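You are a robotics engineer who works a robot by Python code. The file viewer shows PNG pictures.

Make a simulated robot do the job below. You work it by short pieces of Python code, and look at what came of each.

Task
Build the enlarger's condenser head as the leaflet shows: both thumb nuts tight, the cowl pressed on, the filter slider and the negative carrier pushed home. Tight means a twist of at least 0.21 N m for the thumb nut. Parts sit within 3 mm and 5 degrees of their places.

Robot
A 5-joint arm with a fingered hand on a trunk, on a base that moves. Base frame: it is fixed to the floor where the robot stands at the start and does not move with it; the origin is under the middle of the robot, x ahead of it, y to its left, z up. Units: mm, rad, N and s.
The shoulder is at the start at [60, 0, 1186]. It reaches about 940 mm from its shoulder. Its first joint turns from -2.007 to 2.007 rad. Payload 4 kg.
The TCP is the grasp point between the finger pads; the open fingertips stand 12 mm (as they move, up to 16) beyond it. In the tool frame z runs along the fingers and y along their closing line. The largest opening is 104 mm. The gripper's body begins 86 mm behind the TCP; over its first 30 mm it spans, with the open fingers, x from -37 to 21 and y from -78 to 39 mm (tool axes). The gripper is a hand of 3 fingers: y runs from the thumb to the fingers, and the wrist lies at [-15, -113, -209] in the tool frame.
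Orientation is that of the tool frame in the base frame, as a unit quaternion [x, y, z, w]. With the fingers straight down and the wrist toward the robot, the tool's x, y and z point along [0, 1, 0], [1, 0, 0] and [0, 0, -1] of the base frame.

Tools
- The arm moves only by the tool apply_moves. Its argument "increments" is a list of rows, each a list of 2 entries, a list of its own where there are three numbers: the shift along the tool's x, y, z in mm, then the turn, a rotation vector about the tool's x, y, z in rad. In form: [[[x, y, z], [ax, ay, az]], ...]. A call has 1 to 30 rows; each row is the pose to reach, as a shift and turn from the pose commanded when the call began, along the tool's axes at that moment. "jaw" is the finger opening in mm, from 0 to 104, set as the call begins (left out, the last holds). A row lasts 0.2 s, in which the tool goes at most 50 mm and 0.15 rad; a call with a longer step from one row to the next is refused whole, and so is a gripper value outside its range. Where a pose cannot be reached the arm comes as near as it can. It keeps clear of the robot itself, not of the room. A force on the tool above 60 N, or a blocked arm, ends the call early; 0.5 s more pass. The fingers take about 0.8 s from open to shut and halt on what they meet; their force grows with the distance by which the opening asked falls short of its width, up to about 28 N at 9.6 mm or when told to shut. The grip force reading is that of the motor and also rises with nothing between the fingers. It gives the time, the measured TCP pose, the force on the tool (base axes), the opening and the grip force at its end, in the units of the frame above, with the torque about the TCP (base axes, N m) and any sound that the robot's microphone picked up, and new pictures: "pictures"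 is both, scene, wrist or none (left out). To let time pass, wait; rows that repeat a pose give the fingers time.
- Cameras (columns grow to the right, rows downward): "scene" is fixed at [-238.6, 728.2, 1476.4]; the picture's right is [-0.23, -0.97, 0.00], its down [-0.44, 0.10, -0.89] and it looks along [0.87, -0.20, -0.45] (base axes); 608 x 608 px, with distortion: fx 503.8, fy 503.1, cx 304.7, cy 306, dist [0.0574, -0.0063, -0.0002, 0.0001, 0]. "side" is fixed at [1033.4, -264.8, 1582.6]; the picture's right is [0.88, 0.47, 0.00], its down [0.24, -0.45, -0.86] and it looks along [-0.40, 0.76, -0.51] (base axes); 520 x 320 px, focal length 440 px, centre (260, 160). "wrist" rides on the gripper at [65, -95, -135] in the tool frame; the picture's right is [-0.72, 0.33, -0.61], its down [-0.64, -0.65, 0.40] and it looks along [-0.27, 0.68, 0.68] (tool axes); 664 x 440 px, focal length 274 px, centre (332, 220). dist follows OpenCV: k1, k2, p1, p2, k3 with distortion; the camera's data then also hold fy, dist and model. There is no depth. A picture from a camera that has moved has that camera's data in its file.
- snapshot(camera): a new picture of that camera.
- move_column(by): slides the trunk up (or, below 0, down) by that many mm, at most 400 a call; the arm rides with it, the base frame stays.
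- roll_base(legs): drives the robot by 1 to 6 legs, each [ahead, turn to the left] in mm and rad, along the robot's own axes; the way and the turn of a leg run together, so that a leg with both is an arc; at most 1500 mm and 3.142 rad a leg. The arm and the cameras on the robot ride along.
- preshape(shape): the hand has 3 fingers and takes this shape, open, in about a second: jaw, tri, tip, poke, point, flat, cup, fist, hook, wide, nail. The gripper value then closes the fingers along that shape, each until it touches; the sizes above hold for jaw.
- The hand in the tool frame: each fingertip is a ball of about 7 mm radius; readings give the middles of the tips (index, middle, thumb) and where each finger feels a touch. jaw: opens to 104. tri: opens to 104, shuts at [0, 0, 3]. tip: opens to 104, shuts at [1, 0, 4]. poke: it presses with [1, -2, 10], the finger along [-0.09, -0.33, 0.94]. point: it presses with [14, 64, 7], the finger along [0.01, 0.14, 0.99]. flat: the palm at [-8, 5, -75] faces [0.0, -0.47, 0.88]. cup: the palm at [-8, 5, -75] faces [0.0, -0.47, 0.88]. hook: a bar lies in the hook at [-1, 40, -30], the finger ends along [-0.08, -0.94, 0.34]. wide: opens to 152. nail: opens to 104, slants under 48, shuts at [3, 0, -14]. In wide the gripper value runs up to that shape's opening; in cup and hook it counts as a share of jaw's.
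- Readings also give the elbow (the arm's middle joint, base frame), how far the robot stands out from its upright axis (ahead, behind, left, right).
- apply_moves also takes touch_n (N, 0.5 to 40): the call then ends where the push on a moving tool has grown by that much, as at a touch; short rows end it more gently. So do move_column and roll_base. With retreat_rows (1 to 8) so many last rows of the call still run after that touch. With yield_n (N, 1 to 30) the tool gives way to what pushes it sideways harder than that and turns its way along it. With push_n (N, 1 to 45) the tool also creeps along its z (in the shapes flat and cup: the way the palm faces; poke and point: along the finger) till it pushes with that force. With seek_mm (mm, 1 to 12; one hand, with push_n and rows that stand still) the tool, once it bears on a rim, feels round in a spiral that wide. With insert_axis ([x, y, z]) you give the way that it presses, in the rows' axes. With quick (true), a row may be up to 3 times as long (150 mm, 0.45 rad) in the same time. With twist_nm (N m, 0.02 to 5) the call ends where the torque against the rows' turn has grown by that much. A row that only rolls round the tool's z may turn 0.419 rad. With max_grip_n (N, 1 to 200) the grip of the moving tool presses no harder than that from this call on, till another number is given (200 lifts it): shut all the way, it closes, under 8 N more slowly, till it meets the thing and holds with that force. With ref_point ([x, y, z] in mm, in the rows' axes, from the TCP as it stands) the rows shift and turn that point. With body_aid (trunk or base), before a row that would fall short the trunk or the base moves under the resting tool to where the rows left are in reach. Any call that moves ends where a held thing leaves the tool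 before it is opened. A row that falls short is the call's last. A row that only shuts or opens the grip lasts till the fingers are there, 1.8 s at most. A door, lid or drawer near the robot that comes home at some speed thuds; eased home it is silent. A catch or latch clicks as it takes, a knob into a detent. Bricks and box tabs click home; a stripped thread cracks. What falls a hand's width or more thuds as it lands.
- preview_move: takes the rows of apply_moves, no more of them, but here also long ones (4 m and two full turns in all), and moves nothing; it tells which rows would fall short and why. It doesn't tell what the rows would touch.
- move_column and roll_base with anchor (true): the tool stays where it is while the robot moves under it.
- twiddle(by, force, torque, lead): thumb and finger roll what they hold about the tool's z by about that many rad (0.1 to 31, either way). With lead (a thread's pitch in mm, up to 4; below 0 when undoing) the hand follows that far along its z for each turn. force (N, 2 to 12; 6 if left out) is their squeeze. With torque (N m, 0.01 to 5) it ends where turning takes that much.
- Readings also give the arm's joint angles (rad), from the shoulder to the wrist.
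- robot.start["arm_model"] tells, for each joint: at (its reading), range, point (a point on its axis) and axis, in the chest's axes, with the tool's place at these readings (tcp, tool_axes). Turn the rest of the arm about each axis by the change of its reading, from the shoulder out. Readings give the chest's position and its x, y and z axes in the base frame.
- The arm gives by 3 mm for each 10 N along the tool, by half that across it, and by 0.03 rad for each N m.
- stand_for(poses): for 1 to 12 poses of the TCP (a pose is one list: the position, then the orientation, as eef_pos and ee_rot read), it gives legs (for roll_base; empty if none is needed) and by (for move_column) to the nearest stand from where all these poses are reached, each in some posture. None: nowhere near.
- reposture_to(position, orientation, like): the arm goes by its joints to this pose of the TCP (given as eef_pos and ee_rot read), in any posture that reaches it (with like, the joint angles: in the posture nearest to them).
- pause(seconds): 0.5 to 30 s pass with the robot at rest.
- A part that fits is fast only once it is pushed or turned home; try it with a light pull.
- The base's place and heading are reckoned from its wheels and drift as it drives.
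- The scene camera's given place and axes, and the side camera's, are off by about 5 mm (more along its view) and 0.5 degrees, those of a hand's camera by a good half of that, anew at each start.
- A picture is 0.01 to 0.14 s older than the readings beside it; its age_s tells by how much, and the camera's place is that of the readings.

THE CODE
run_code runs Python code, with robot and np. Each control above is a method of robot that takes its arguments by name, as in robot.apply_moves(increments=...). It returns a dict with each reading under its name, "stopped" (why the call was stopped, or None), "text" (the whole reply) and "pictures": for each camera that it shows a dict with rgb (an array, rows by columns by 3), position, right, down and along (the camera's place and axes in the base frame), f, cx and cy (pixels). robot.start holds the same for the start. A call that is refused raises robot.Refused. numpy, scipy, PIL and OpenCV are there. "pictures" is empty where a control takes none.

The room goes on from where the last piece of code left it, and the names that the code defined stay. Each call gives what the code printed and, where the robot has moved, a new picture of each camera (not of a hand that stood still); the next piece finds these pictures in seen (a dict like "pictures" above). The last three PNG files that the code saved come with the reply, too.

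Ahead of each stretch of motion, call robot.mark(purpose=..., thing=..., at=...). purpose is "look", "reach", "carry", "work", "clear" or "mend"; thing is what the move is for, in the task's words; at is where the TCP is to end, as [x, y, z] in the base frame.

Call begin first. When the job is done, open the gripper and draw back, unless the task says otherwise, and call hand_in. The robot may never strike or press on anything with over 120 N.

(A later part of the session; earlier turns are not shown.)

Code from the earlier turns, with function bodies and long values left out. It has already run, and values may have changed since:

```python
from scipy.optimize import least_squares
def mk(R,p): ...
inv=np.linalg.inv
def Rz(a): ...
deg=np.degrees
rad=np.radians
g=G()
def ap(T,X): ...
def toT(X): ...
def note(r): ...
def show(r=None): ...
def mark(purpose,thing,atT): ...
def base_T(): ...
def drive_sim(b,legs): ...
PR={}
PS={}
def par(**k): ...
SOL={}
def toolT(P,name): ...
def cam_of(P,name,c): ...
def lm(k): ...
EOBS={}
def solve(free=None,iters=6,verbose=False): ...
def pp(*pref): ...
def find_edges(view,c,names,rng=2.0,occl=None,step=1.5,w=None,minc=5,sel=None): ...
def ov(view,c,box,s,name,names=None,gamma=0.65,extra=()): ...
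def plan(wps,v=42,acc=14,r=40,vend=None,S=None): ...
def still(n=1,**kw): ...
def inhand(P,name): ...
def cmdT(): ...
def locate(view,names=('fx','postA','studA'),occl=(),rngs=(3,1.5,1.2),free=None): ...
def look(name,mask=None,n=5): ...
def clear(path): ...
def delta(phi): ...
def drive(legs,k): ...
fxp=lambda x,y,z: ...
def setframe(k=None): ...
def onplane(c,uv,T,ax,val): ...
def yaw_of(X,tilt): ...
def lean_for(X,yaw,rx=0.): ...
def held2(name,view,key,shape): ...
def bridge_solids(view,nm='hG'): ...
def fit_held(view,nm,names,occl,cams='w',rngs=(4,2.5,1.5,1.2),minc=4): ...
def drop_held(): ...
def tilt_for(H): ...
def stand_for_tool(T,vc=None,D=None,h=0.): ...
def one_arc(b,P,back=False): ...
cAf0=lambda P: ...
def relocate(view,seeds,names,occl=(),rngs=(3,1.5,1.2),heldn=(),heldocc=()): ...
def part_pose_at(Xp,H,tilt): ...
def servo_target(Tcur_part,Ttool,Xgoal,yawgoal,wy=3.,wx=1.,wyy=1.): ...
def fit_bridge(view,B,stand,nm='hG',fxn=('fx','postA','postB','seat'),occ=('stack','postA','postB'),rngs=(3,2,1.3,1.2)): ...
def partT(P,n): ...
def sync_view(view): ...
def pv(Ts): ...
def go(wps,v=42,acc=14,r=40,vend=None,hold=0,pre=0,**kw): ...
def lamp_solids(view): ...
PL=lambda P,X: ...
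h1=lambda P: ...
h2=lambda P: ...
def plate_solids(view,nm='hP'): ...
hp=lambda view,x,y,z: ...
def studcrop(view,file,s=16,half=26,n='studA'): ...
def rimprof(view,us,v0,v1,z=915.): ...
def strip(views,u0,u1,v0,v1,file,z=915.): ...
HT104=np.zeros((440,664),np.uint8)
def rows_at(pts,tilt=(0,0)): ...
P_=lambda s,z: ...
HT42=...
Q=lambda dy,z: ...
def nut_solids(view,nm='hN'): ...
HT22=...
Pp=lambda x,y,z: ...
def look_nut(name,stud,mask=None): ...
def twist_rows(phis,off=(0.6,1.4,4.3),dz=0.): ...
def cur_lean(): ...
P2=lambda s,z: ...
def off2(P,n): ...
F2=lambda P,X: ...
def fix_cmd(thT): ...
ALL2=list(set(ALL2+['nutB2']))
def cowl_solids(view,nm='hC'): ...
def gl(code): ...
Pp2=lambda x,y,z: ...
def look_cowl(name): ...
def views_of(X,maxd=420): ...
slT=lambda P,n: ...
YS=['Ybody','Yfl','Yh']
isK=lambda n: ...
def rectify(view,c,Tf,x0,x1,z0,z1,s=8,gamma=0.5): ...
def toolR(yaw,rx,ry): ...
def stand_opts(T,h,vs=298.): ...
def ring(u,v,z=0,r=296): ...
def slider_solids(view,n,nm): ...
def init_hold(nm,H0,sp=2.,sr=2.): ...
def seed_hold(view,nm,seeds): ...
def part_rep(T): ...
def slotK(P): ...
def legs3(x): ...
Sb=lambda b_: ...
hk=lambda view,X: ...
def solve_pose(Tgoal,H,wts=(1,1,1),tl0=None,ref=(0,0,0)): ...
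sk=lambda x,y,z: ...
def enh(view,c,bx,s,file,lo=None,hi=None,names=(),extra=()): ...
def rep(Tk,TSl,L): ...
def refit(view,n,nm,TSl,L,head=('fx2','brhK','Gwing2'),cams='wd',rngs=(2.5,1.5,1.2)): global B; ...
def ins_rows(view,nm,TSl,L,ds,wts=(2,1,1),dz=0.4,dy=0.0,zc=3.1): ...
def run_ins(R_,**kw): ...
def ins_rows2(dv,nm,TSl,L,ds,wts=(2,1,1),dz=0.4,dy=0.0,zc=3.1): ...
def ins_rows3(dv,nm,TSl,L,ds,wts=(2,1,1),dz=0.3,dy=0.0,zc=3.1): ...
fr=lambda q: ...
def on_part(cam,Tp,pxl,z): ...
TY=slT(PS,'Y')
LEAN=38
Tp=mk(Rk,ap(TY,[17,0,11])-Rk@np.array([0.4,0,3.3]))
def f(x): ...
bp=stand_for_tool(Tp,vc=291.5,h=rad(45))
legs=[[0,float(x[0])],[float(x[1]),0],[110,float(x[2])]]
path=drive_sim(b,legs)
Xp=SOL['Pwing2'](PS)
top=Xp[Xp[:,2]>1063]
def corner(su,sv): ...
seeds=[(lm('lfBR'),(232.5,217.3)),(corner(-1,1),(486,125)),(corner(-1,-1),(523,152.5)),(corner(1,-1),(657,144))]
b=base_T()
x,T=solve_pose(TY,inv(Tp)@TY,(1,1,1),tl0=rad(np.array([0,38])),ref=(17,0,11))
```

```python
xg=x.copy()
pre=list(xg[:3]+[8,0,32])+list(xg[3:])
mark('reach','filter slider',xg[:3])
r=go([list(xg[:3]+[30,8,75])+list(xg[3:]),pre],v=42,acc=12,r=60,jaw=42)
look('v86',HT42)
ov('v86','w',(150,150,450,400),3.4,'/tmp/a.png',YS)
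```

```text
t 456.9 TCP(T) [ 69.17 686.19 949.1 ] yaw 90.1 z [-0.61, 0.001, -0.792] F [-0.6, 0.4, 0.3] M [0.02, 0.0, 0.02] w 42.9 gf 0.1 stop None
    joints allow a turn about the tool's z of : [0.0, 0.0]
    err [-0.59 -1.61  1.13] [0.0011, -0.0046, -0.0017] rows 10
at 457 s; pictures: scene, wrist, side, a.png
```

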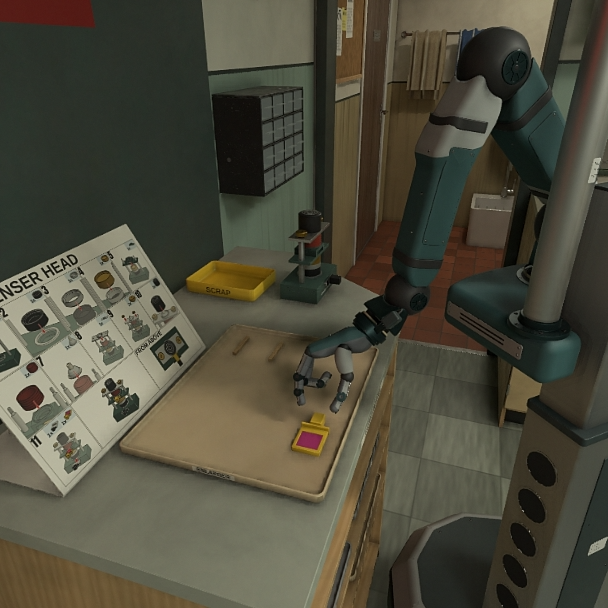

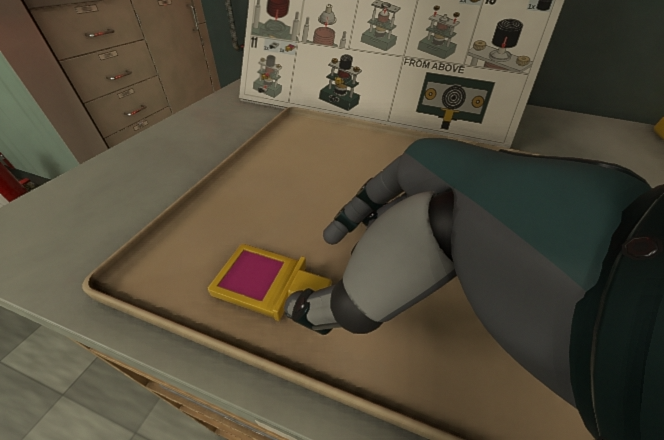

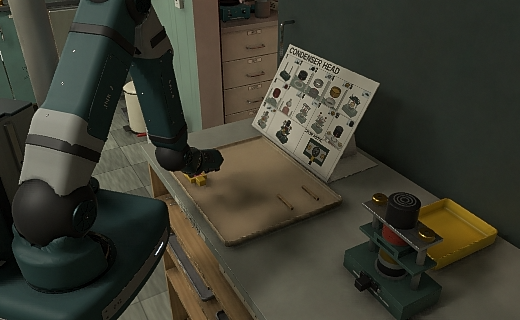

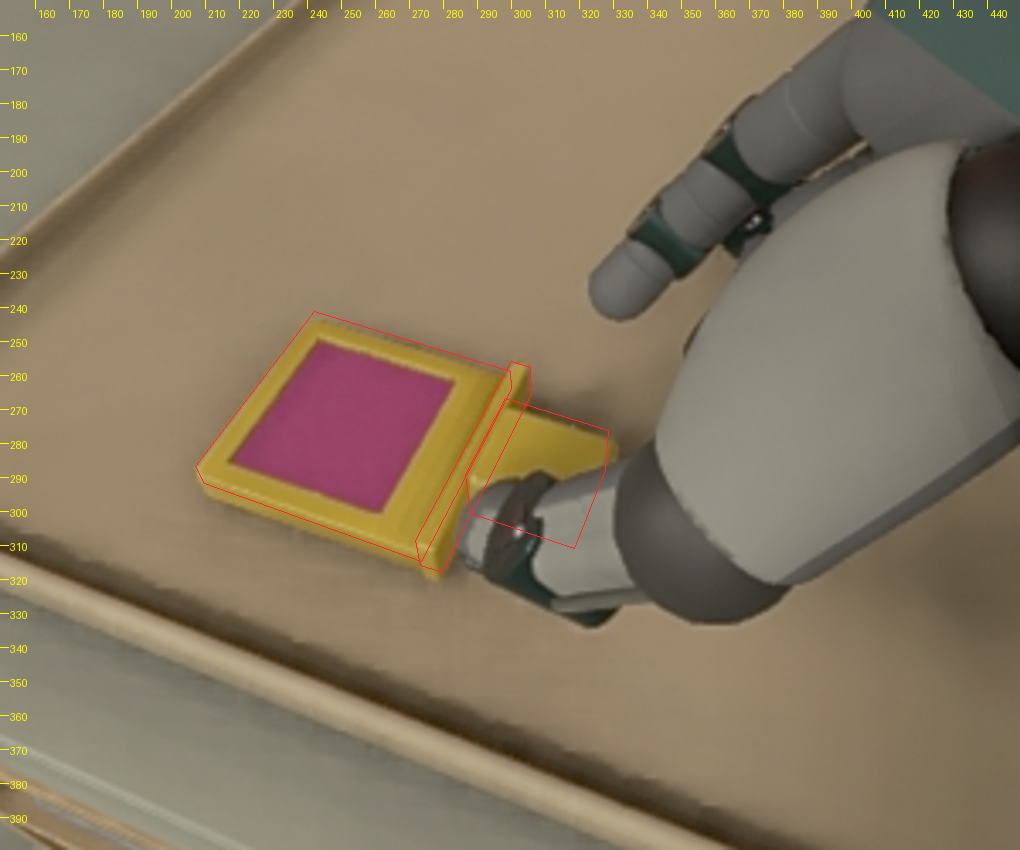

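```python
print([k for k in EOBS if k[2] in YS])
k=9; fr9=lambda q:q in('o9u','o9v','o9a') or q.startswith('nv86_')
for rg in (4,2.5,1.5):
    c=find_edges('v86','w',YS,rng=rg,minc=3,occl=YS); solve(iters=3,free=fr9)
for rg in (1.5,1.2):
    c=find_edges('v86','w',YS,rng=rg,minc=3,occl=YS); solve(iters=3,free=lambda q:fr9(q) or q.startswith('Y'))
print(c); pp('Y'); pp('o9'); setframe(9); print([round(PS[f'nv86_{i}'],2) for i in range(6)])
ov('v86','w',(190,225,350,335),6,'/tmp/a.png',YS)
ov('v86','w',(190,225,350,335),6,'/tmp/b.png',[])
```

```text
[('v3', 'w', 'Ybody'), ('v3', 'w', 'Yfl'), ('v3', 'w', 'Yh'), ('v2', 'w', 'Ybody'), ('v2', 'w', 'Yfl'), ('v2', 'w', 'Yh'), ('v45', 'w', 'Ybody'), ('v45', 'w', 'Yfl'), ('v45', 'w', 'Yh'), ('v46', 'w', 'Ybody'), ('v46', 'w', 'Yfl'), ('v46', 'w', 'Yh'), ('v47', 'w', 'Ybody'), ('v47', 'w', 'Yfl'), ('v47', 'w', 'Yh'), ('v49', 'w', 'Ybody'), ('v49', 'w', 'Yfl'), ('v49', 'w', 'Yh'), ('v50', 'w', 'Ybody'), ('v50', 'w', 'Yfl'), ('v50', 'w', 'Yh'), ('v15', 'w', 'Ybody'), ('v15', 'w', 'Yfl'), ('v15', 'w', 'Yh'), ('v14', 'w', 'Ybody'), ('v14', 'w', 'Yfl'), ('v14', 'w', 'Yh'), ('v72', 'w', 'Ybody'), ('v73', 'w', 'Ybody'), ('v74', 'w', 'Ybody'), ('v74', 'w', 'Yfl'), ('v75', 'w', 'Ybody'), ('v75', 'w', 'Yfl')]
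{'Ybody': 118, 'Yfl': 52, 'Yh': 30}
Yu=42.18(0.06)  Yv=687.53(0.02)  Ya=0.93(0.03)  YL=51.92(0.07)  Yw=22.96(0.02)  Yb0=1.14(0.14)  Yb1=8.06(0.04)  Yft=4.76(0.08)  Yfw=23.55(0.05)  Yf0=0.60(0.11)  Yf1=11.20(0.14)  Yhl=28.20(0.10)  Yhw=9.88(0.04)  Yh0=1.18(0.13)  Yh1=16.73(0.08)
o9u=17.03(0.52)  o9v=-17.53(0.21)  o9a=-3.29(0.05)
base [366.85 283.64] 43.25 clear 328
[np.float64(-0.01), np.float64(0.11), np.float64(-0.35), np.float64(-0.0), np.float64(-0.07), np.float64(0.01)]
at 457 s; pictures: a.png, b.png
```

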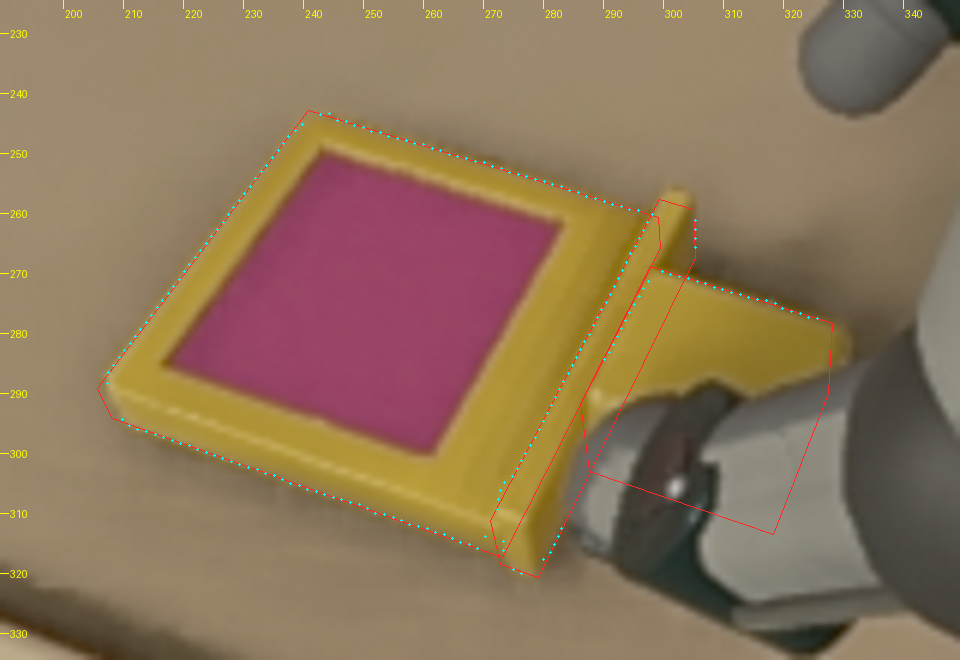

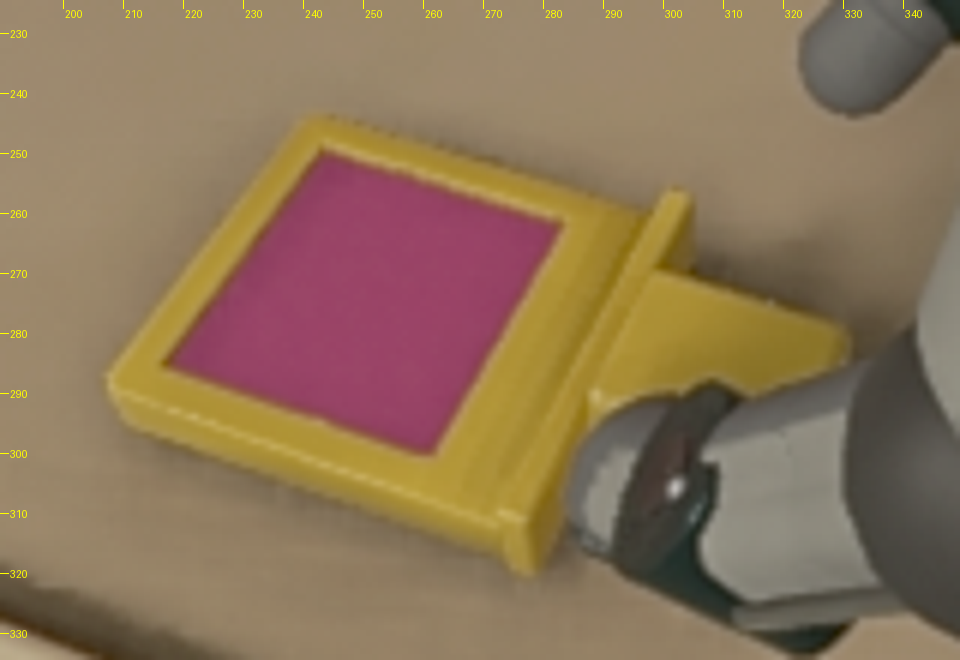

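```python
for k_ in list(EOBS):
    if k_[2] in ('Yfl','Yh') and k_[0]!='v86': EOBS.pop(k_)
for n_,v_,s_ in [('Yft',4.0,0.3),('Yfw',24.3,1.0),('Yf0',0.5,0.5),('Yf1',12.4,1.0),('Yhl',30,0.4),('Yhw',10,0.2),('Yh0',0.7,0.5),('Yh1',16.2,0.3)]:
    PS[n_]=v_; PR[n_]=[v_,s_]
cam=cam_of(PS,'v86','w'); TY=slT(PS,'Y')
for p in [(243,249.5),(283.5,261.7),(262,300.3),(216.3,285.2)]: print(on_part(cam,TY,p,PS['Yb1']),on_part(cam,TY,p,5))
for rg in (1.5,1.2):
    c=find_edges('v86','w',YS,rng=rg,minc=3,occl=YS); solve(iters=3,free=lambda q:fr9(q) or q.startswith('Y'))
print(c); pp('Y'); pp('o9'); setframe(9)
ov('v86','w',(190,225,350,335),6,'/tmp/a.png',YS)
TY=slT(PS,'Y')
Rk=toolR(PS['Ya']+90,0,LEAN); Tp=mk(Rk,ap(TY,[18,0,11.2])-Rk@np.array([0.6,0,3.6]))
x,T=solve_pose(TY,inv(Tp)@TY,(1,1,1),tl0=rad(np.array([0,38])),ref=(18,0,11)); print(x[:3],deg(x[3:])); rep(T,TY,PS['YL'])
print(toolT(PS,'v86')[:3,3],cmdT(),toT(np.array(g.r['eef_pos'])),g.r['fingertips'])
```

```text
[-47.3  17.8] [-49.1  19.8]
[-11.7  18.1] [-12.9  20.1]
[-11.3 -17. ] [-12.5 -15.6]
[-47.5 -17.4] [-49.3 -16.1]
{'Ybody': 117, 'Yfl': 55, 'Yh': 31}
Yu=42.48(0.08)  Yv=687.56(0.03)  Ya=0.99(0.05)  YL=52.22(0.08)  Yw=22.96(0.02)  Yb0=1.14(0.15)  Yb1=8.07(0.04)  Yft=4.42(0.17)  Yfw=23.88(0.31)  Yf0=0.69(0.40)  Yf1=12.07(0.44)  Yhl=30.00(0.40)  Yhw=10.09(0.15)  Yh0=0.70(0.50)  Yh1=16.16(0.23)
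o9u=17.03(0.53)  o9v=-17.52(0.21)  o9a=-3.29(0.05)
base [366.85 283.64] 43.25 clear 328
[ 63.15 687.89 918.68] [-0.29 37.71]
origin [ 0.1  0.2 -0.1] nose [-52.2   0.6  -0.4] rotvec(roll,pitch,yaw) [ 0.2 -0.3 -0.4]
[ 68.2  688.98 948.74] [ 68.75 689.72 950.36] [ 68.51 688.11 949.1 ] [[0.5, 28.3, 5.1], [-9.1, -4.2, -46.3], [0.1, -29.0, 2.5]]
at 457 s; pictures: a.png
```

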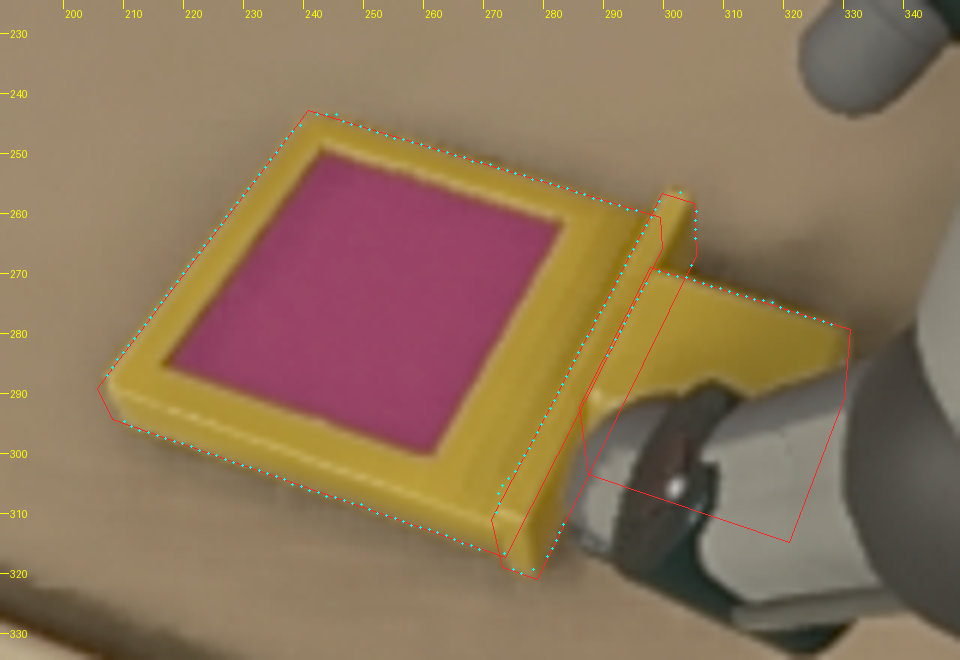

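```python
xg=x.copy(); xg[:3]+=[0.4,0.5,1.0]
r=go([list(xg)],v=6,acc=3,touch_n=2.5)
if r['stopped'] is None:
    r=still(1,jaw=0,max_grip_n=14); print(r['fingertips'])
look('v87',HT22)
ov('v87','w',(150,180,400,350),4,'/tmp/a.png',YS)
```

```text
t 458.7 TCP(T) [ 65.74 687.96 919.5 ] yaw 90.4 z [-0.61, -0.002, -0.792] F [0.5, -0.4, 0.4] M [0.0, -0.01, 0.01] w 42.9 gf 0.1 stop None
    joints allow a turn about the tool's z of : [0.0, 0.0]
    err [-1.84 -0.45 -1.2 ] [-0.0003, -0.0023, 0.0025] rows 7
t 460.4 TCP(T) [ 65.75 687.74 919.6 ] yaw 90.5 z [-0.61, -0.002, -0.793] F [0.2, -0.1, -0.9] M [0.01, 0.0, 0.01] w 16.5 gf 13.8 stop None
    mean force : [-0.05, 0.0, 0.11]
    touch : [[1.3, 10.4, 4.3], None, [1.3, -10.3, 3.2]]
    joints allow a turn about the tool's z of : [0.0, 0.0]
    err [-1.78 -0.67 -1.28] [0.0005, -0.0027, 0.0002] rows 1
[[1.2, 13.8, 3.7], [-9.6, -3.8, -49.0], [0.0, -15.8, 3.0]]
at 460 s; pictures: scene, wrist, side, a.png
```

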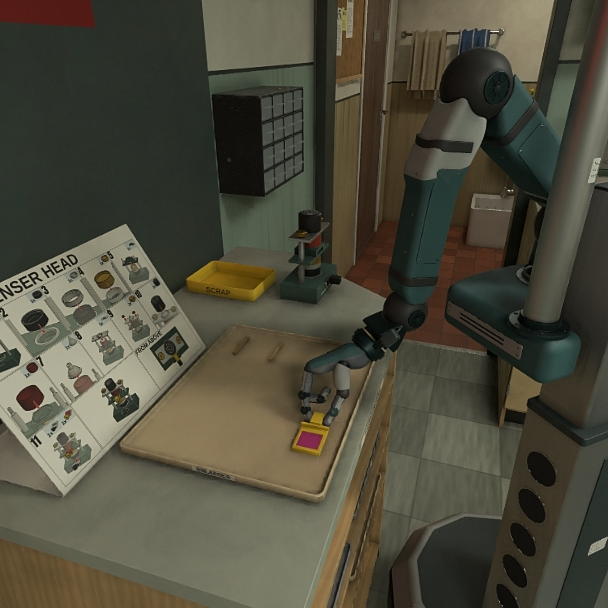

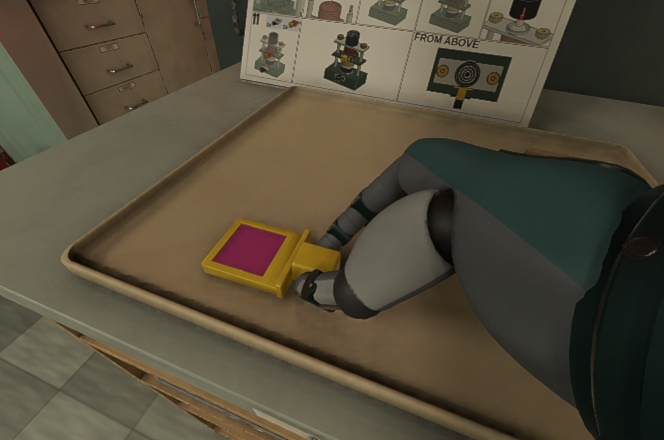

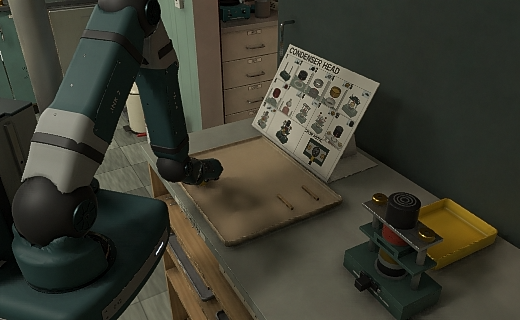

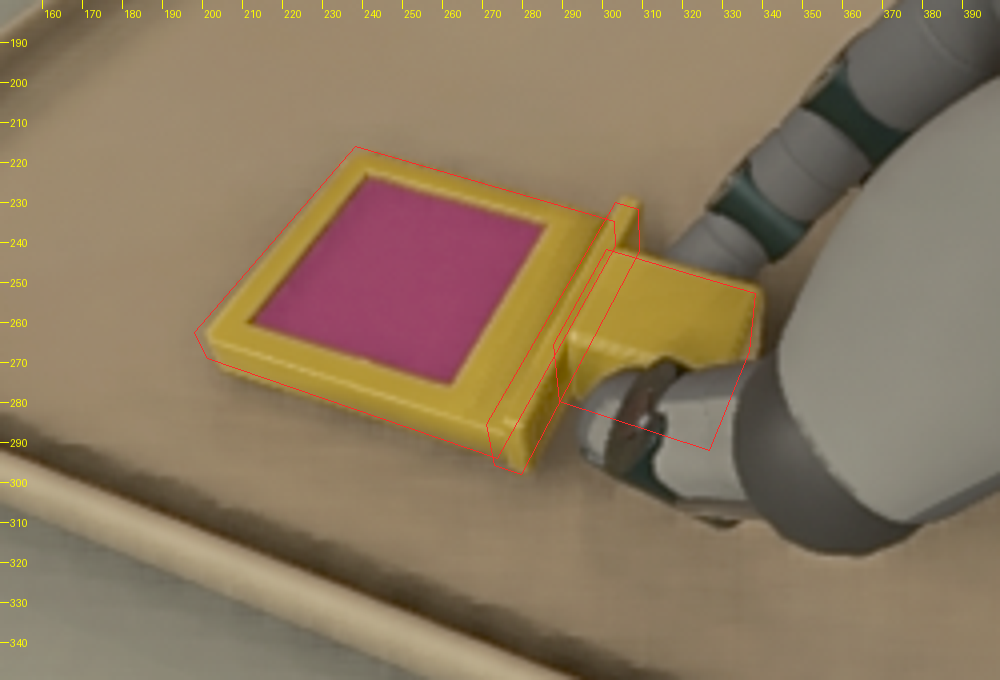

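```python
H0=inv(toolT(PS,'v87'))@TY
init_hold('hY',H0); drop_held(); B=slider_solids('v87','Y','hY')
Ty=fit_held('v87','hY',B,B,cams='w',rngs=(4,2.5,1.5,1.2),minc=3); rep(Ty,TY,PS['YL'])
ov('v87','w',(180,200,360,320),5.5,'/tmp/a.png',B)
def slotY(P):
    O=F2(P,ap(off2(P,'G2')@partT(P,'G'),[P['brw'],0,0])); Xx=F2(P,ap(off2(P,'G2')@partT(P,'G'),[P['brw']+1,0,0]))-O
    return mk(Rz(np.arctan2(Xx[1],Xx[0])),[O[0],O[1],1008.3])
TSY=slotY(PS); print(np.round(TSY,3)); LY=PS['YL']
HY=inhand(PS,'hY')
for h in (0,-3):
    Tg=TSY@mk(np.eye(3),[LY-10,0,0])@inv(HY)
    b_,D_,q_,e_=stand_opts(Tg,h,283); print('ins h',h,np.round(b_[:2]),round(D_),np.round(deg(q_)),round(e_,2))
```

```text
hYx=9.25(0.07)  hYy=-0.33(0.19)  hYz=23.04(0.29)  hYrx=-0.49(0.25)  hYry=-0.24(0.17)  hYrz=1.36(0.15)
[[0.999, -0.041, -0.005, 44.019], [0.041, 0.999, 0.008, 687.238], [0.004, -0.009, 1.0, 906.141], [0.0, 0.0, 0.0, 1.0]]
origin [ 1.5 -0.4  1.1] nose [-50.7  -1.6   0.9] rotvec(roll,pitch,yaw) [-0.5 -0.2  1.4]
[[  -0.02    1.      0.    587.49]
 [  -1.     -0.02   -0.    846.52]
 [  -0.      0.      1.   1008.3 ]
 [   0.      0.      0.      1.  ]]
ins h 0 [-112.  283.] 810 [-35.  59.  63.   7.  52.] 0.03
ins h -3 [-116.  283.] 816 [-38.  60.  61.   8.  52.] 0.03
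at 460 s; pictures: a.png
```

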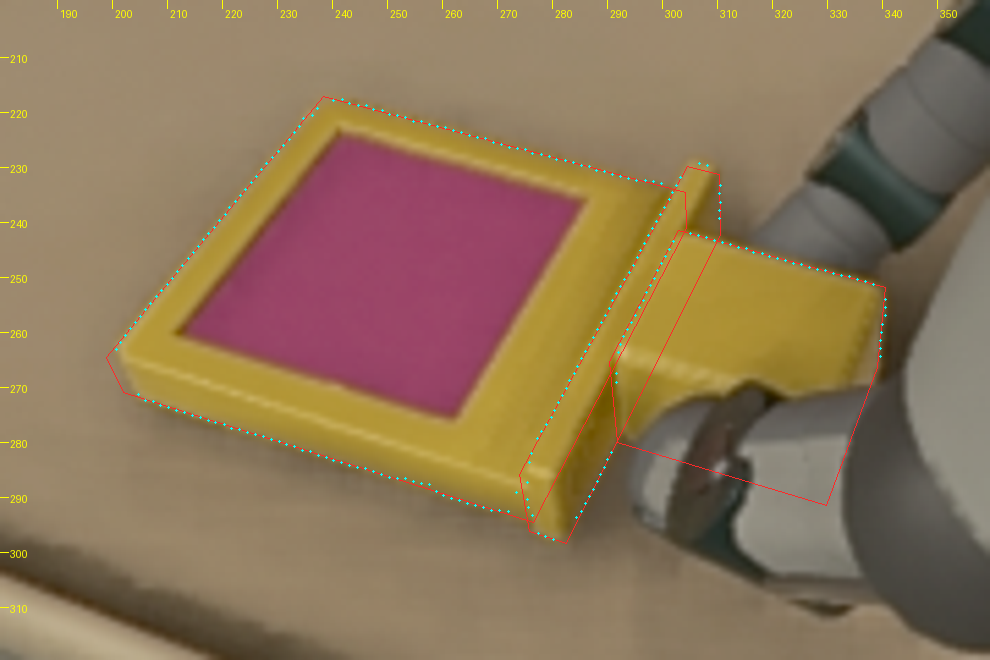

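```python
p0=cmdT()
mark('carry','filter slider',[588,826,1023])
r=go([list(p0+[0,0,25])+list(g.tilt),list(p0+[12,0,110])+list(g.tilt)],v=24,acc=7,r=30)
look('v88',HT22); drop_held(); B=slider_solids('v88','Y','hY')
ov('v88','w',(160,190,360,330),5,'/tmp/a.png',B)
```

```text
t 462.5 TCP(T) [  75.9   687.93 1030.1 ] yaw 89.6 z [-0.606, 0.009, -0.795] F [-0.4, 0.0, -0.2] M [-0.01, -0.04, -0.03] w 15.7 gf 13.7 stop None
    touch : [[-0.6, 10.7, 3.8], None, [-0.3, -9.5, 2.4]]
    joints allow a turn about the tool's z of : [0.0, 0.0]
    err [-0.02 -0.45 -0.55] [0.0003, -0.0066, -0.0033] rows 8
at 463 s; pictures: scene, wrist, side, a.png
```

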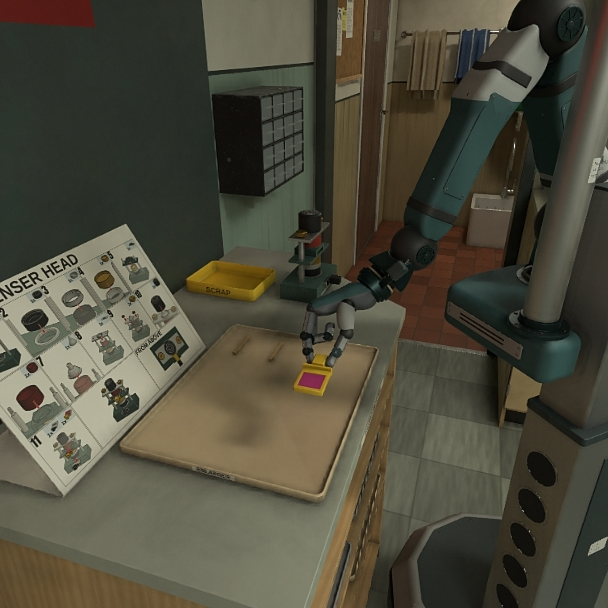

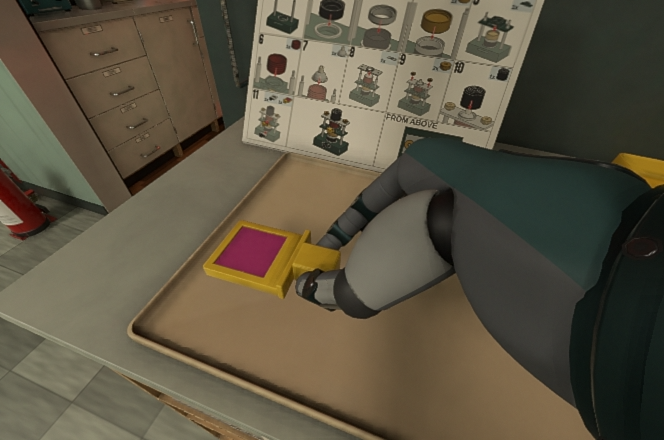

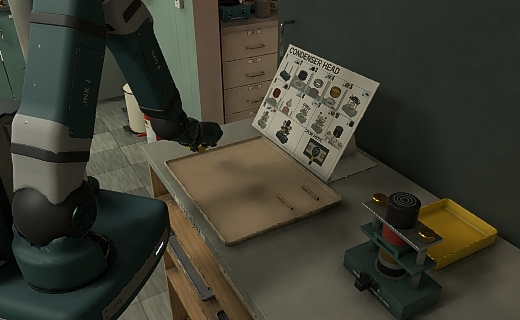

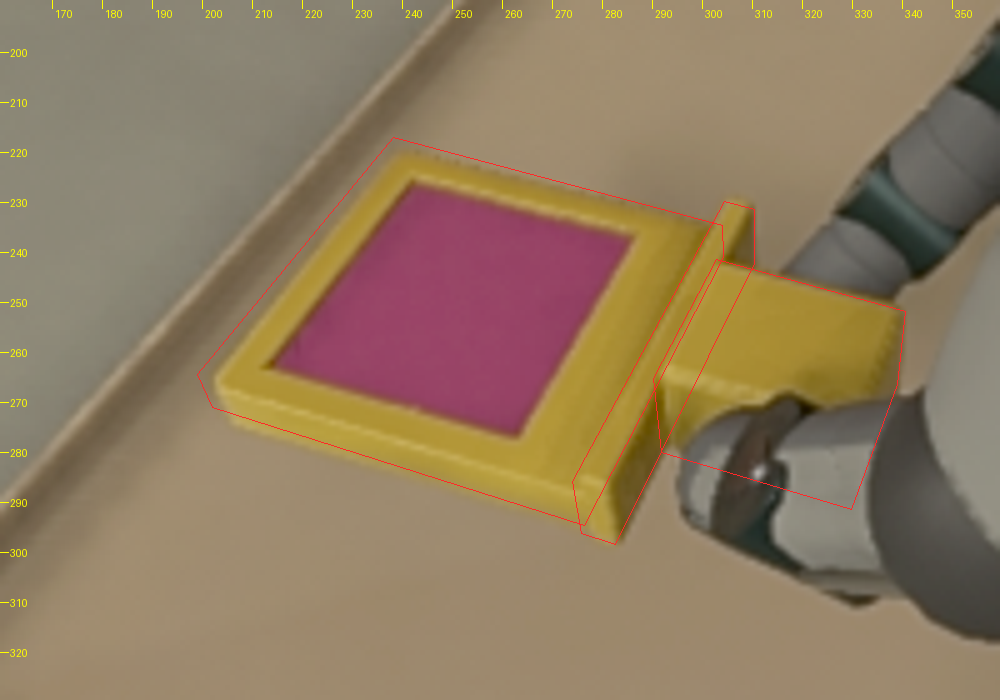

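```python
par(Wx0=(-47.4,1),Wx1=(-11.5,1),Wy0=(-17.2,1),Wy1=(18,1))
wshape=lambda P:np.array([[x_,y_,z_] for x_ in (P['Wx0'],P['Wx1']) for y_ in (P['Wy0'],P['Wy1']) for z_ in (8.05,8.1)])
SOL['Ywin']=lambda P:np.array([ap(slT(P,'Y'),X) for X in wshape(P)])
for rg in (1.5,1.2):
    c=find_edges('v86','w',['Ywin'],rng=rg,minc=3,occl=[]); solve(iters=3,free=lambda q:q in('Wx0','Wx1','Wy0','Wy1'))
print(c); pp('W')
def fitY(view,TSl=None,cams='w',rngs=(4,2.5,1.5,1.2),parts=None):
    global B
    drop_held(); B=slider_solids(view,'Y','hY'); Wn=held2('hY',view,'Ywin',wshape)
    for q in ('x','y','z','rx','ry','rz'): PR['hY'+q][0]=PS['hY'+q]
    for rg in rngs:
        for c in cams: find_edges(view,c,B if parts is None else [B[i] for i in parts],rng=rg if c=='w' else max(1,rg/2.5),minc=4,occl=B+ALL2)
        if parts is None: find_edges(view,'w',[Wn],rng=rg,minc=4,occl=[])
        solve(free=lambda n:n.startswith('hY'),iters=3)
    pp('hY'); T=toolT(PS,view)@inhand(PS,'hY'); B=B+[Wn]
    if TSl is not None: rep(T,TSl,LY)
    return T
Ty=fitY('v88',TY)
ov('v88','w',(160,190,360,330),5,'/tmp/a.png',B)
HY=inhand(PS,'hY')
for h in (0,-3):
    Tg=TSY@mk(np.eye(3),[LY-10,0,0])@inv(HY)
    b_,D_,q_,e_=stand_opts(Tg,h,283); print('ins h',h,np.round(b_[:2]),round(D_),np.round(deg(q_)),round(e_,2))
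```

```text
{'Ywin': 113}
Wx0=-47.23(0.10)  Wx1=-11.19(0.09)  Wy0=-17.97(0.08)  Wy1=17.76(0.11)
hYx=8.38(0.07)  hYy=-0.11(0.18)  hYz=23.32(0.28)  hYrx=0.12(0.21)  hYry=-2.20(0.16)  hYrz=1.45(0.14)
origin [ 13.5  -0.5 111. ] nose [-38.8  -0.9 108.8] rotvec(roll,pitch,yaw) [ 0.2 -2.3  0.5]
ins h 0 [-78. 283.] 784 [-37.  54.  73.   1.  54.] 0.03
ins h -3 [-82. 283.] 789 [-40.  55.  71.   2.  54.] 0.03
at 463 s; pictures: a.png
```

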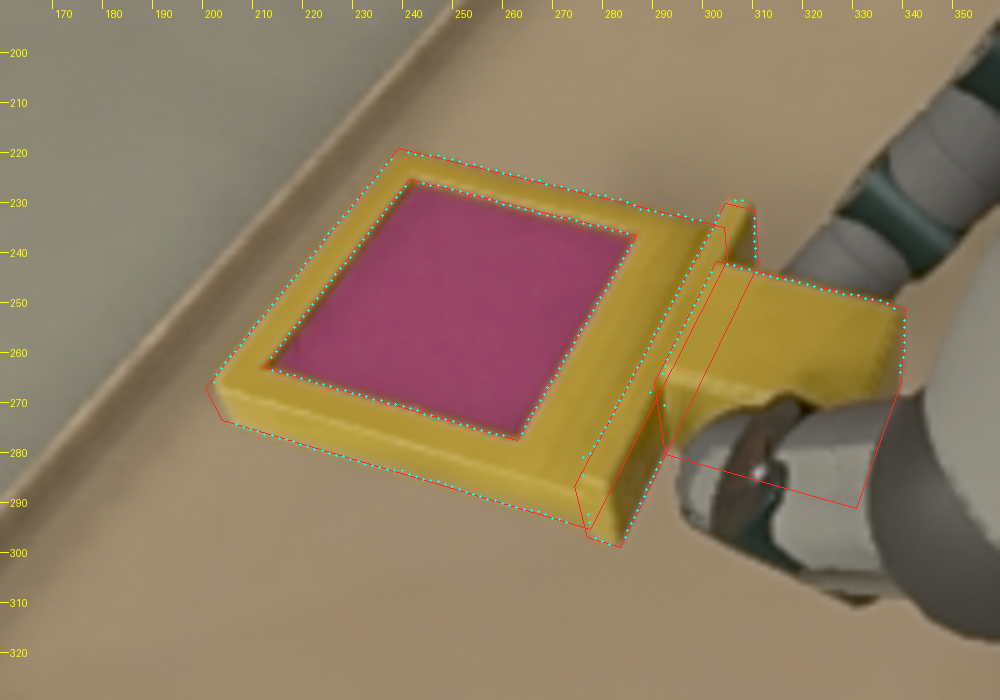

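```python
b=base_T(); legs=[[0,float(-b[2]+rad(0.3))],[float(-65-b[0]),0]]; path=drive_sim(b,legs); print(legs,clear(path),path[-1])
print([np.round(ap(Sb(b_)@inv(Sb(b)),cmdT())).tolist() for b_ in path[::10]])
r=drive(legs,10)
look('v89',HT22); drop_held(); B=slider_solids('v89','Y','hY')
ov('v89','w',(0,0,664,440),1.5,'/tmp/a.png',B,extra=[lm('lfBR')(PS),lm('lfBL')(PS),lm('lfTR')(PS)])
```

```text
[[0, -0.7495046028374347], [-431.89920526757487, 0]] 327.98104377802605 [-64.99 281.29   0.01]
[[76.0, 688.0, 1030.0], [156.0, 736.0, 1030.0], [244.0, 767.0, 1030.0], [336.0, 781.0, 1030.0], [429.0, 778.0, 1030.0], [321.0, 778.0, 1030.0], [213.0, 777.0, 1030.0], [106.0, 777.0, 1030.0], [-2.0, 776.0, 1030.0]]
t 467.1 TCP(T) [  -5.81  769.88 1028.3 ] yaw 47.7 z [-0.445, 0.413, -0.794] F [-0.2, 0.1, -1.1] M [-0.02, -0.01, 0.02] w 15.7 gf 14.2 stop None
    touch : [[0.0, 10.5, 3.5], None, [-0.5, -10.1, 3.0]]
base [-60.61 277.36] 1.3105193090384037 [286.0, 286.0, 519.0, 326.0]
at 467 s; pictures: scene, wrist, side, a.png
```

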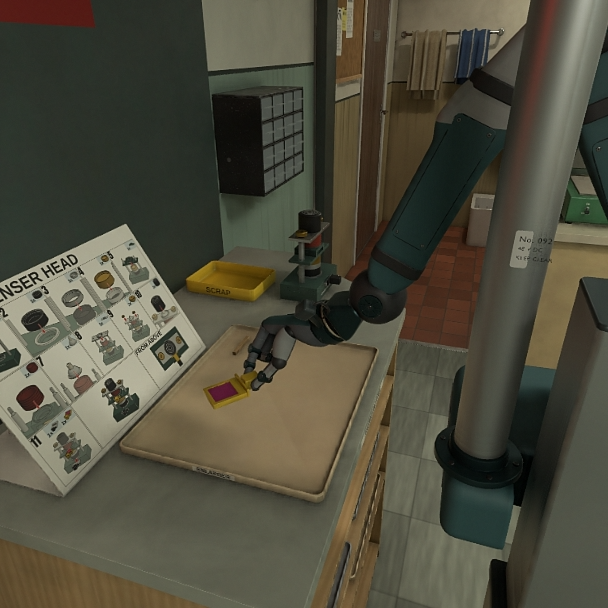

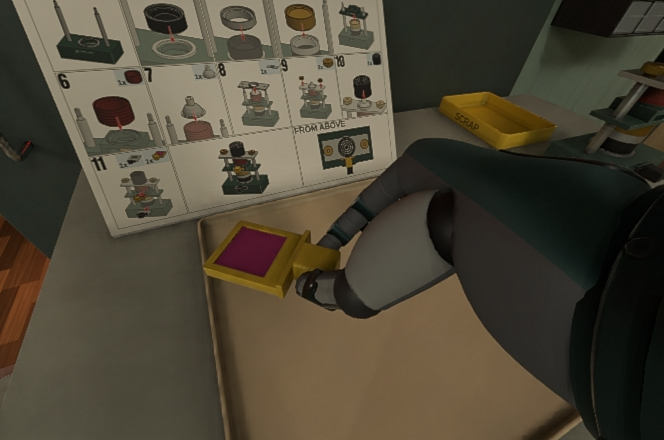

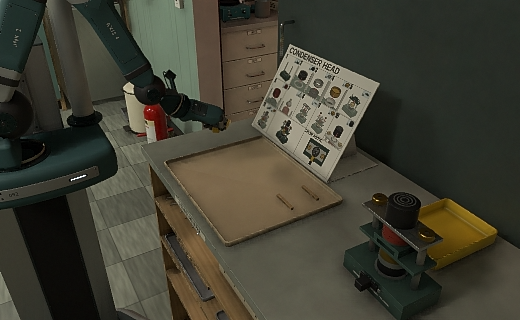

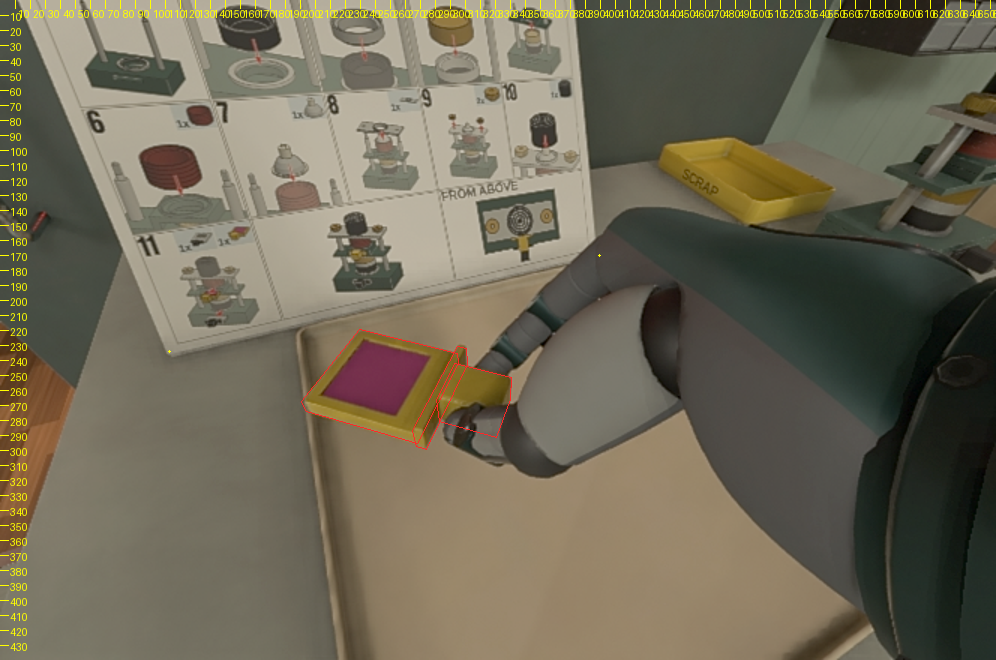

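```python
ov('v89','w',(530,40,664,200),6,'/tmp/a.png',['fx2','Gwing2','Pwing2'],gamma=0.5)
ov('v89','w',(90,210,150,260),12,'/tmp/b.png',[],extra=[lm('lfBL')(PS)])
```

```text
at 467 s; pictures: a.png, b.png
```

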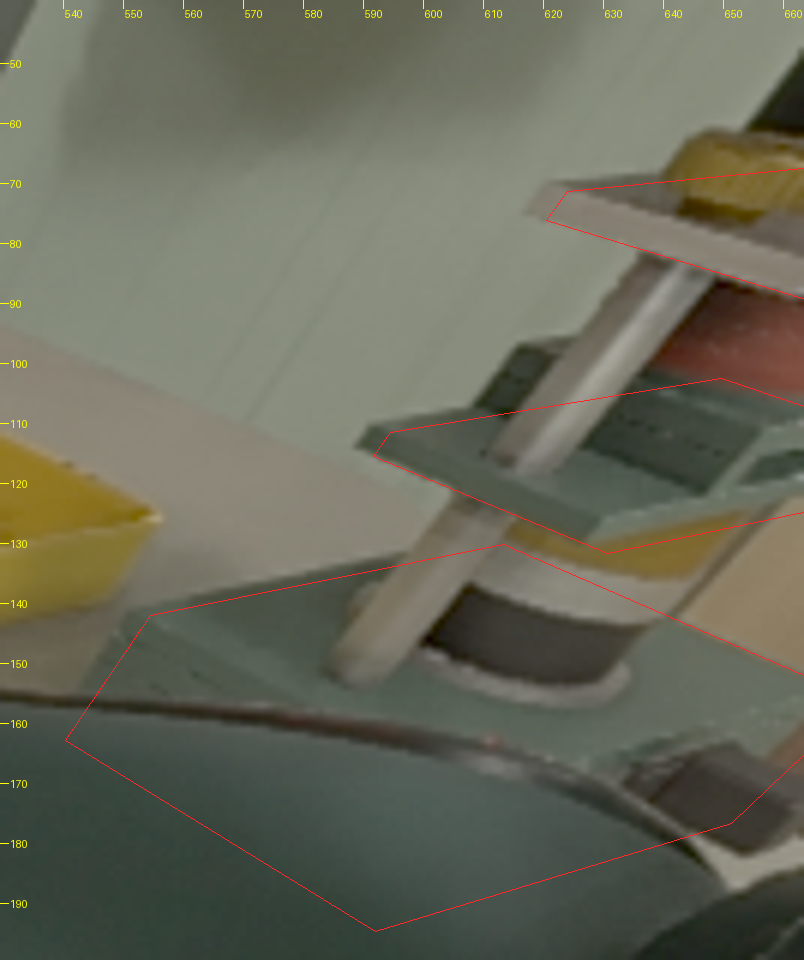

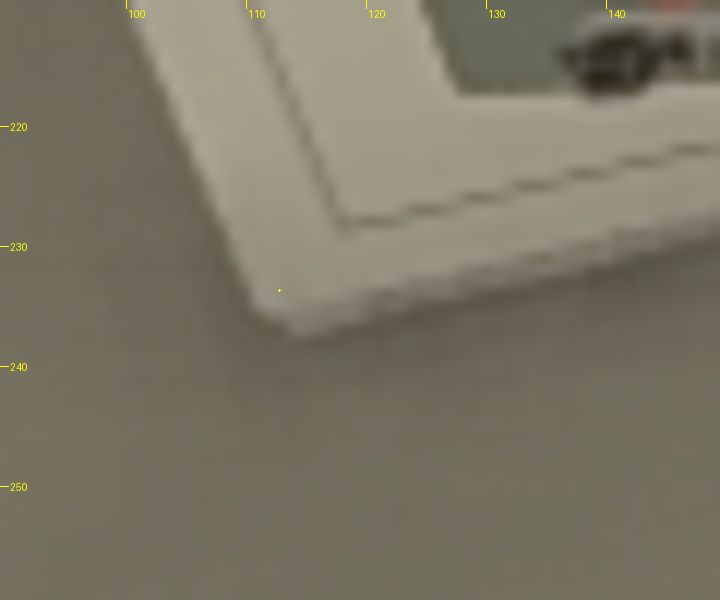

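```python
Xg=SOL['Gwing2'](PS); Xf=SOL['fx2'](PS)
def crn(X,su,sv,sz):
    c=X.mean(0); i=int(np.argmax(np.sign(X-c)@np.array([su,sv,sz]))); Y=X[i].copy(); return lambda P:Y
seeds=[(lm('lfBL'),(111.5,236.3)),(crn(Xp,-1,1,1),(621,69.8)),(crn(Xg,-1,1,1),(591.5,110.3)),(crn(Xf,-1,1,1),(551,141))]
drop_held()
relocate('v89',seeds,['Pwing2','Gwing2','fx2'],occl=ALL2,rngs=(2,1.5))
par(sYy0=(-24,1.5),sYy1=(24,1.5),sYz0=(0.2,1.5),sYz1=(8.9,1.5),sYx=(0,0.7))
SOL['brhY']=lambda P:np.array([ap(slotY(P),[P['sYx']+dx_,y_,z_]) for dx_ in (0,-0.02) for y_ in (P['sYy0'],P['sYy1']) for z_ in (P['sYz0'],P['sYz1'])])
for v_ in ('v80','v82'): locate(v_,names=('fx2','Gwing2','Gblock2'),occl=ALL2+slider_solids(v_,'K','hK'),rngs=(4,2.5,1.5))
ov('v82','w',(180,80,320,220),7,'/tmp/a.png',['brhY','Gblock2'],gamma=0.45)
ov('v79','w',(0,40,200,160),5,'/tmp/b.png',['brhY','Gblock2'],gamma=0.45)
```

```text
seed res [ 0.2 -0.  -0.9  0.9 -0.2  0.4  0.9  0.2 -0.7]
{'Pwing2': 42, 'Gwing2': 57, 'fx2': 54}
o10u=13.31(2.62)  o10v=6.49(2.91)  o10a=-3.72(0.27)
base [-63.26 276.83] 0.88 clear 334
v80 {'fx2': 211, 'Gwing2': 208, 'Gblock2': 157} [np.float64(0.84), np.float64(0.13), np.float64(-1.46), np.float64(0.21), np.float64(0.23), np.float64(-0.02)]
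v82 {'fx2': 126, 'Gwing2': 284, 'Gblock2': 151} [np.float64(0.54), np.float64(-0.22), np.float64(-0.45), np.float64(0.18), np.float64(0.08), np.float64(-0.15)]
at 467 s; pictures: a.png, b.png
```

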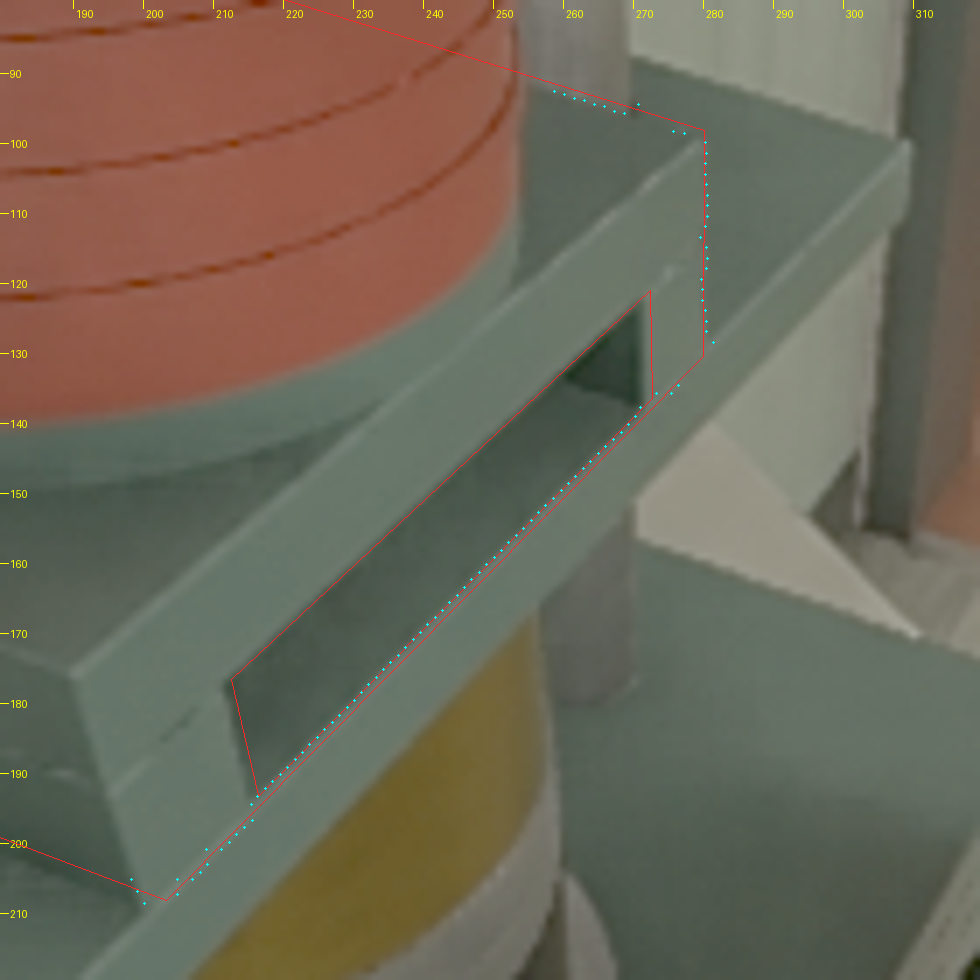

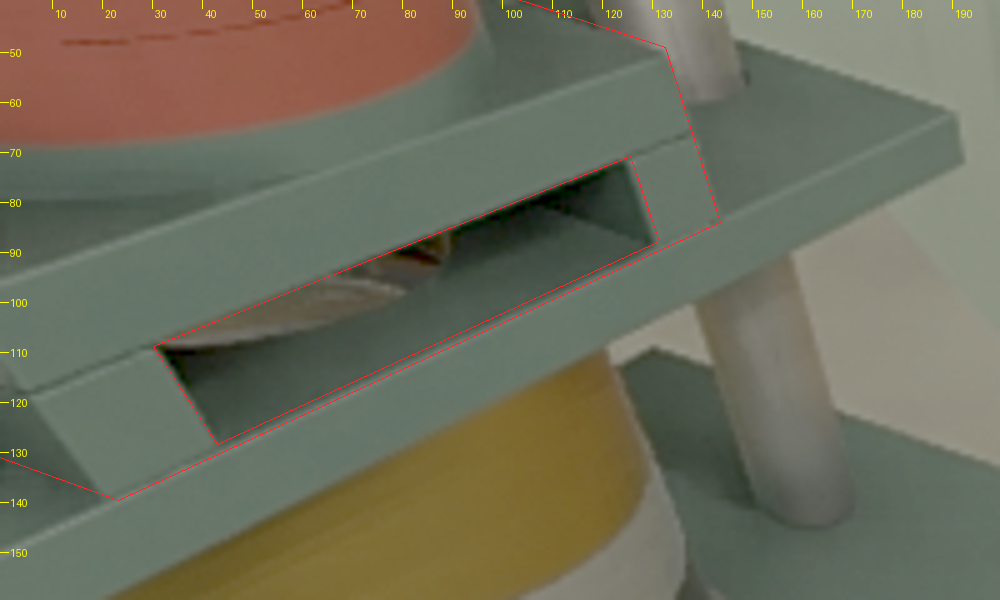

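```python
for rg in (2.5,1.5):
    for v_ in ('v79','v80','v81','v82'): c=find_edges(v_,'w',['brhY'],rng=rg,minc=3,occl=[]); 
    solve(iters=3,free=lambda q:q.startswith('sY'))
pp('sY')
ov('v82','w',(180,80,320,220),7,'/tmp/a.png',['brhY'],gamma=0.45)
ov('v79','w',(0,40,200,160),5,'/tmp/b.png',['brhY'],gamma=0.45)
setframe(10)
zc=(PS['Yb0']+PS['Yb1'])/2-0.3
def homeY(P): return slotY(P)@mk(np.eye(3),[P['sYx'],(P['sYy0']+P['sYy1'])/2,(P['sYz0']+P['sYz1'])/2-zc])
TSY=homeY(PS); print(TSY[:3,3])
Ty=fitY('v89'); HY=inhand(PS,'hY')
for d in (14,3,-10,-30,-52):
    x,T=solve_pose(TSY@mk(np.eye(3),[LY+d,0,0]),HY,(2,1,1),tl0=g.tilt,ref=(-LY,0,zc)); print(d,np.round(x[:3],1),np.round(deg(x[3:]),1),end=' '); rep(T,TSY,LY)
    if d==14: xa=x.copy()
wps=[[300,745,1028]+list((g.tilt+xa[3:])/2),list(xa[:3]+[-25,-25,1])+list(xa[3:]),list(xa)]
Ts,tl=plan(wps,v=42,acc=9,r=50,vend=3); print(len(Ts),pv(Ts)[:100])
for T in Ts: print(np.round(ap(g.T_TO@T@HY,[-LY,0,0])),end=' ')
```

```text
sYy0=-23.69(0.06)  sYy1=23.75(0.11)  sYz0=-0.48(0.05)  sYz1=8.73(0.05)  sYx=-0.34(0.06)
base [-63.26 276.83] 0.88 clear 334
[ 587.53  846.86 1008.12]
hYx=8.28(0.08)  hYy=-0.07(0.20)  hYz=23.24(0.32)  hYrx=-0.18(0.22)  hYry=-2.41(0.18)  hYrz=1.58(0.16)
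14 [ 584.4  759.4 1020.7] [-0.4 39.9] origin [66.2 -0.1  0.1] nose [14.  0.  0.] rotvec(roll,pitch,yaw) [ 0.  -0.1 -0.2]
3 [ 585.2  770.4 1020.4] [-0.4 40.1] origin [55.2  0.3 -0.1] nose [ 3. -0.  0.] rotvec(roll,pitch,yaw) [-0.   0.2  0.3]
-10 [ 586.2  783.3 1020. ] [-0.3 40.4] origin [42.2  0.7 -0.4] nose [-10.  -0.   0.] rotvec(roll,pitch,yaw) [-0.1  0.5  0.8]
-30 [ 587.7  803.2 1019.5] [-0.1 40.8] origin [22.1  1.4 -0.8] nose [-30.  -0.   0.] rotvec(roll,pitch,yaw) [-0.2  0.9  1.6]
-52 [ 589.3  825.2 1018.9] [-0.  41.3] origin [ 0.1  2.2 -1.2] nose [-52.  -0.   0.] rotvec(roll,pitch,yaw) [-0.3  1.3  2.4]
19 every row is in reach
[ -52.  818. 1013.] [ -34.  818. 1013.] [  -7.  819. 1013.] [  30.  819. 1013.] [  76.  820. 1013.] [ 123.  820. 1014.] [ 169.  819. 1014.] [ 215.  818. 1014.] [ 260.  817. 1014.] [ 306.  816. 1013.] [ 351.  815. 1013.] [ 396.  814. 1012.] [ 441.  812. 1011.] [ 485.  811. 1010.] [ 526.  810. 1010.] [ 557.  815. 1009.] [ 576.  823. 1009.] [ 585.  831. 1008.] [ 587.  833. 1008.]
at 467 s; pictures: scene, wrist, side, a.png, b.png
```

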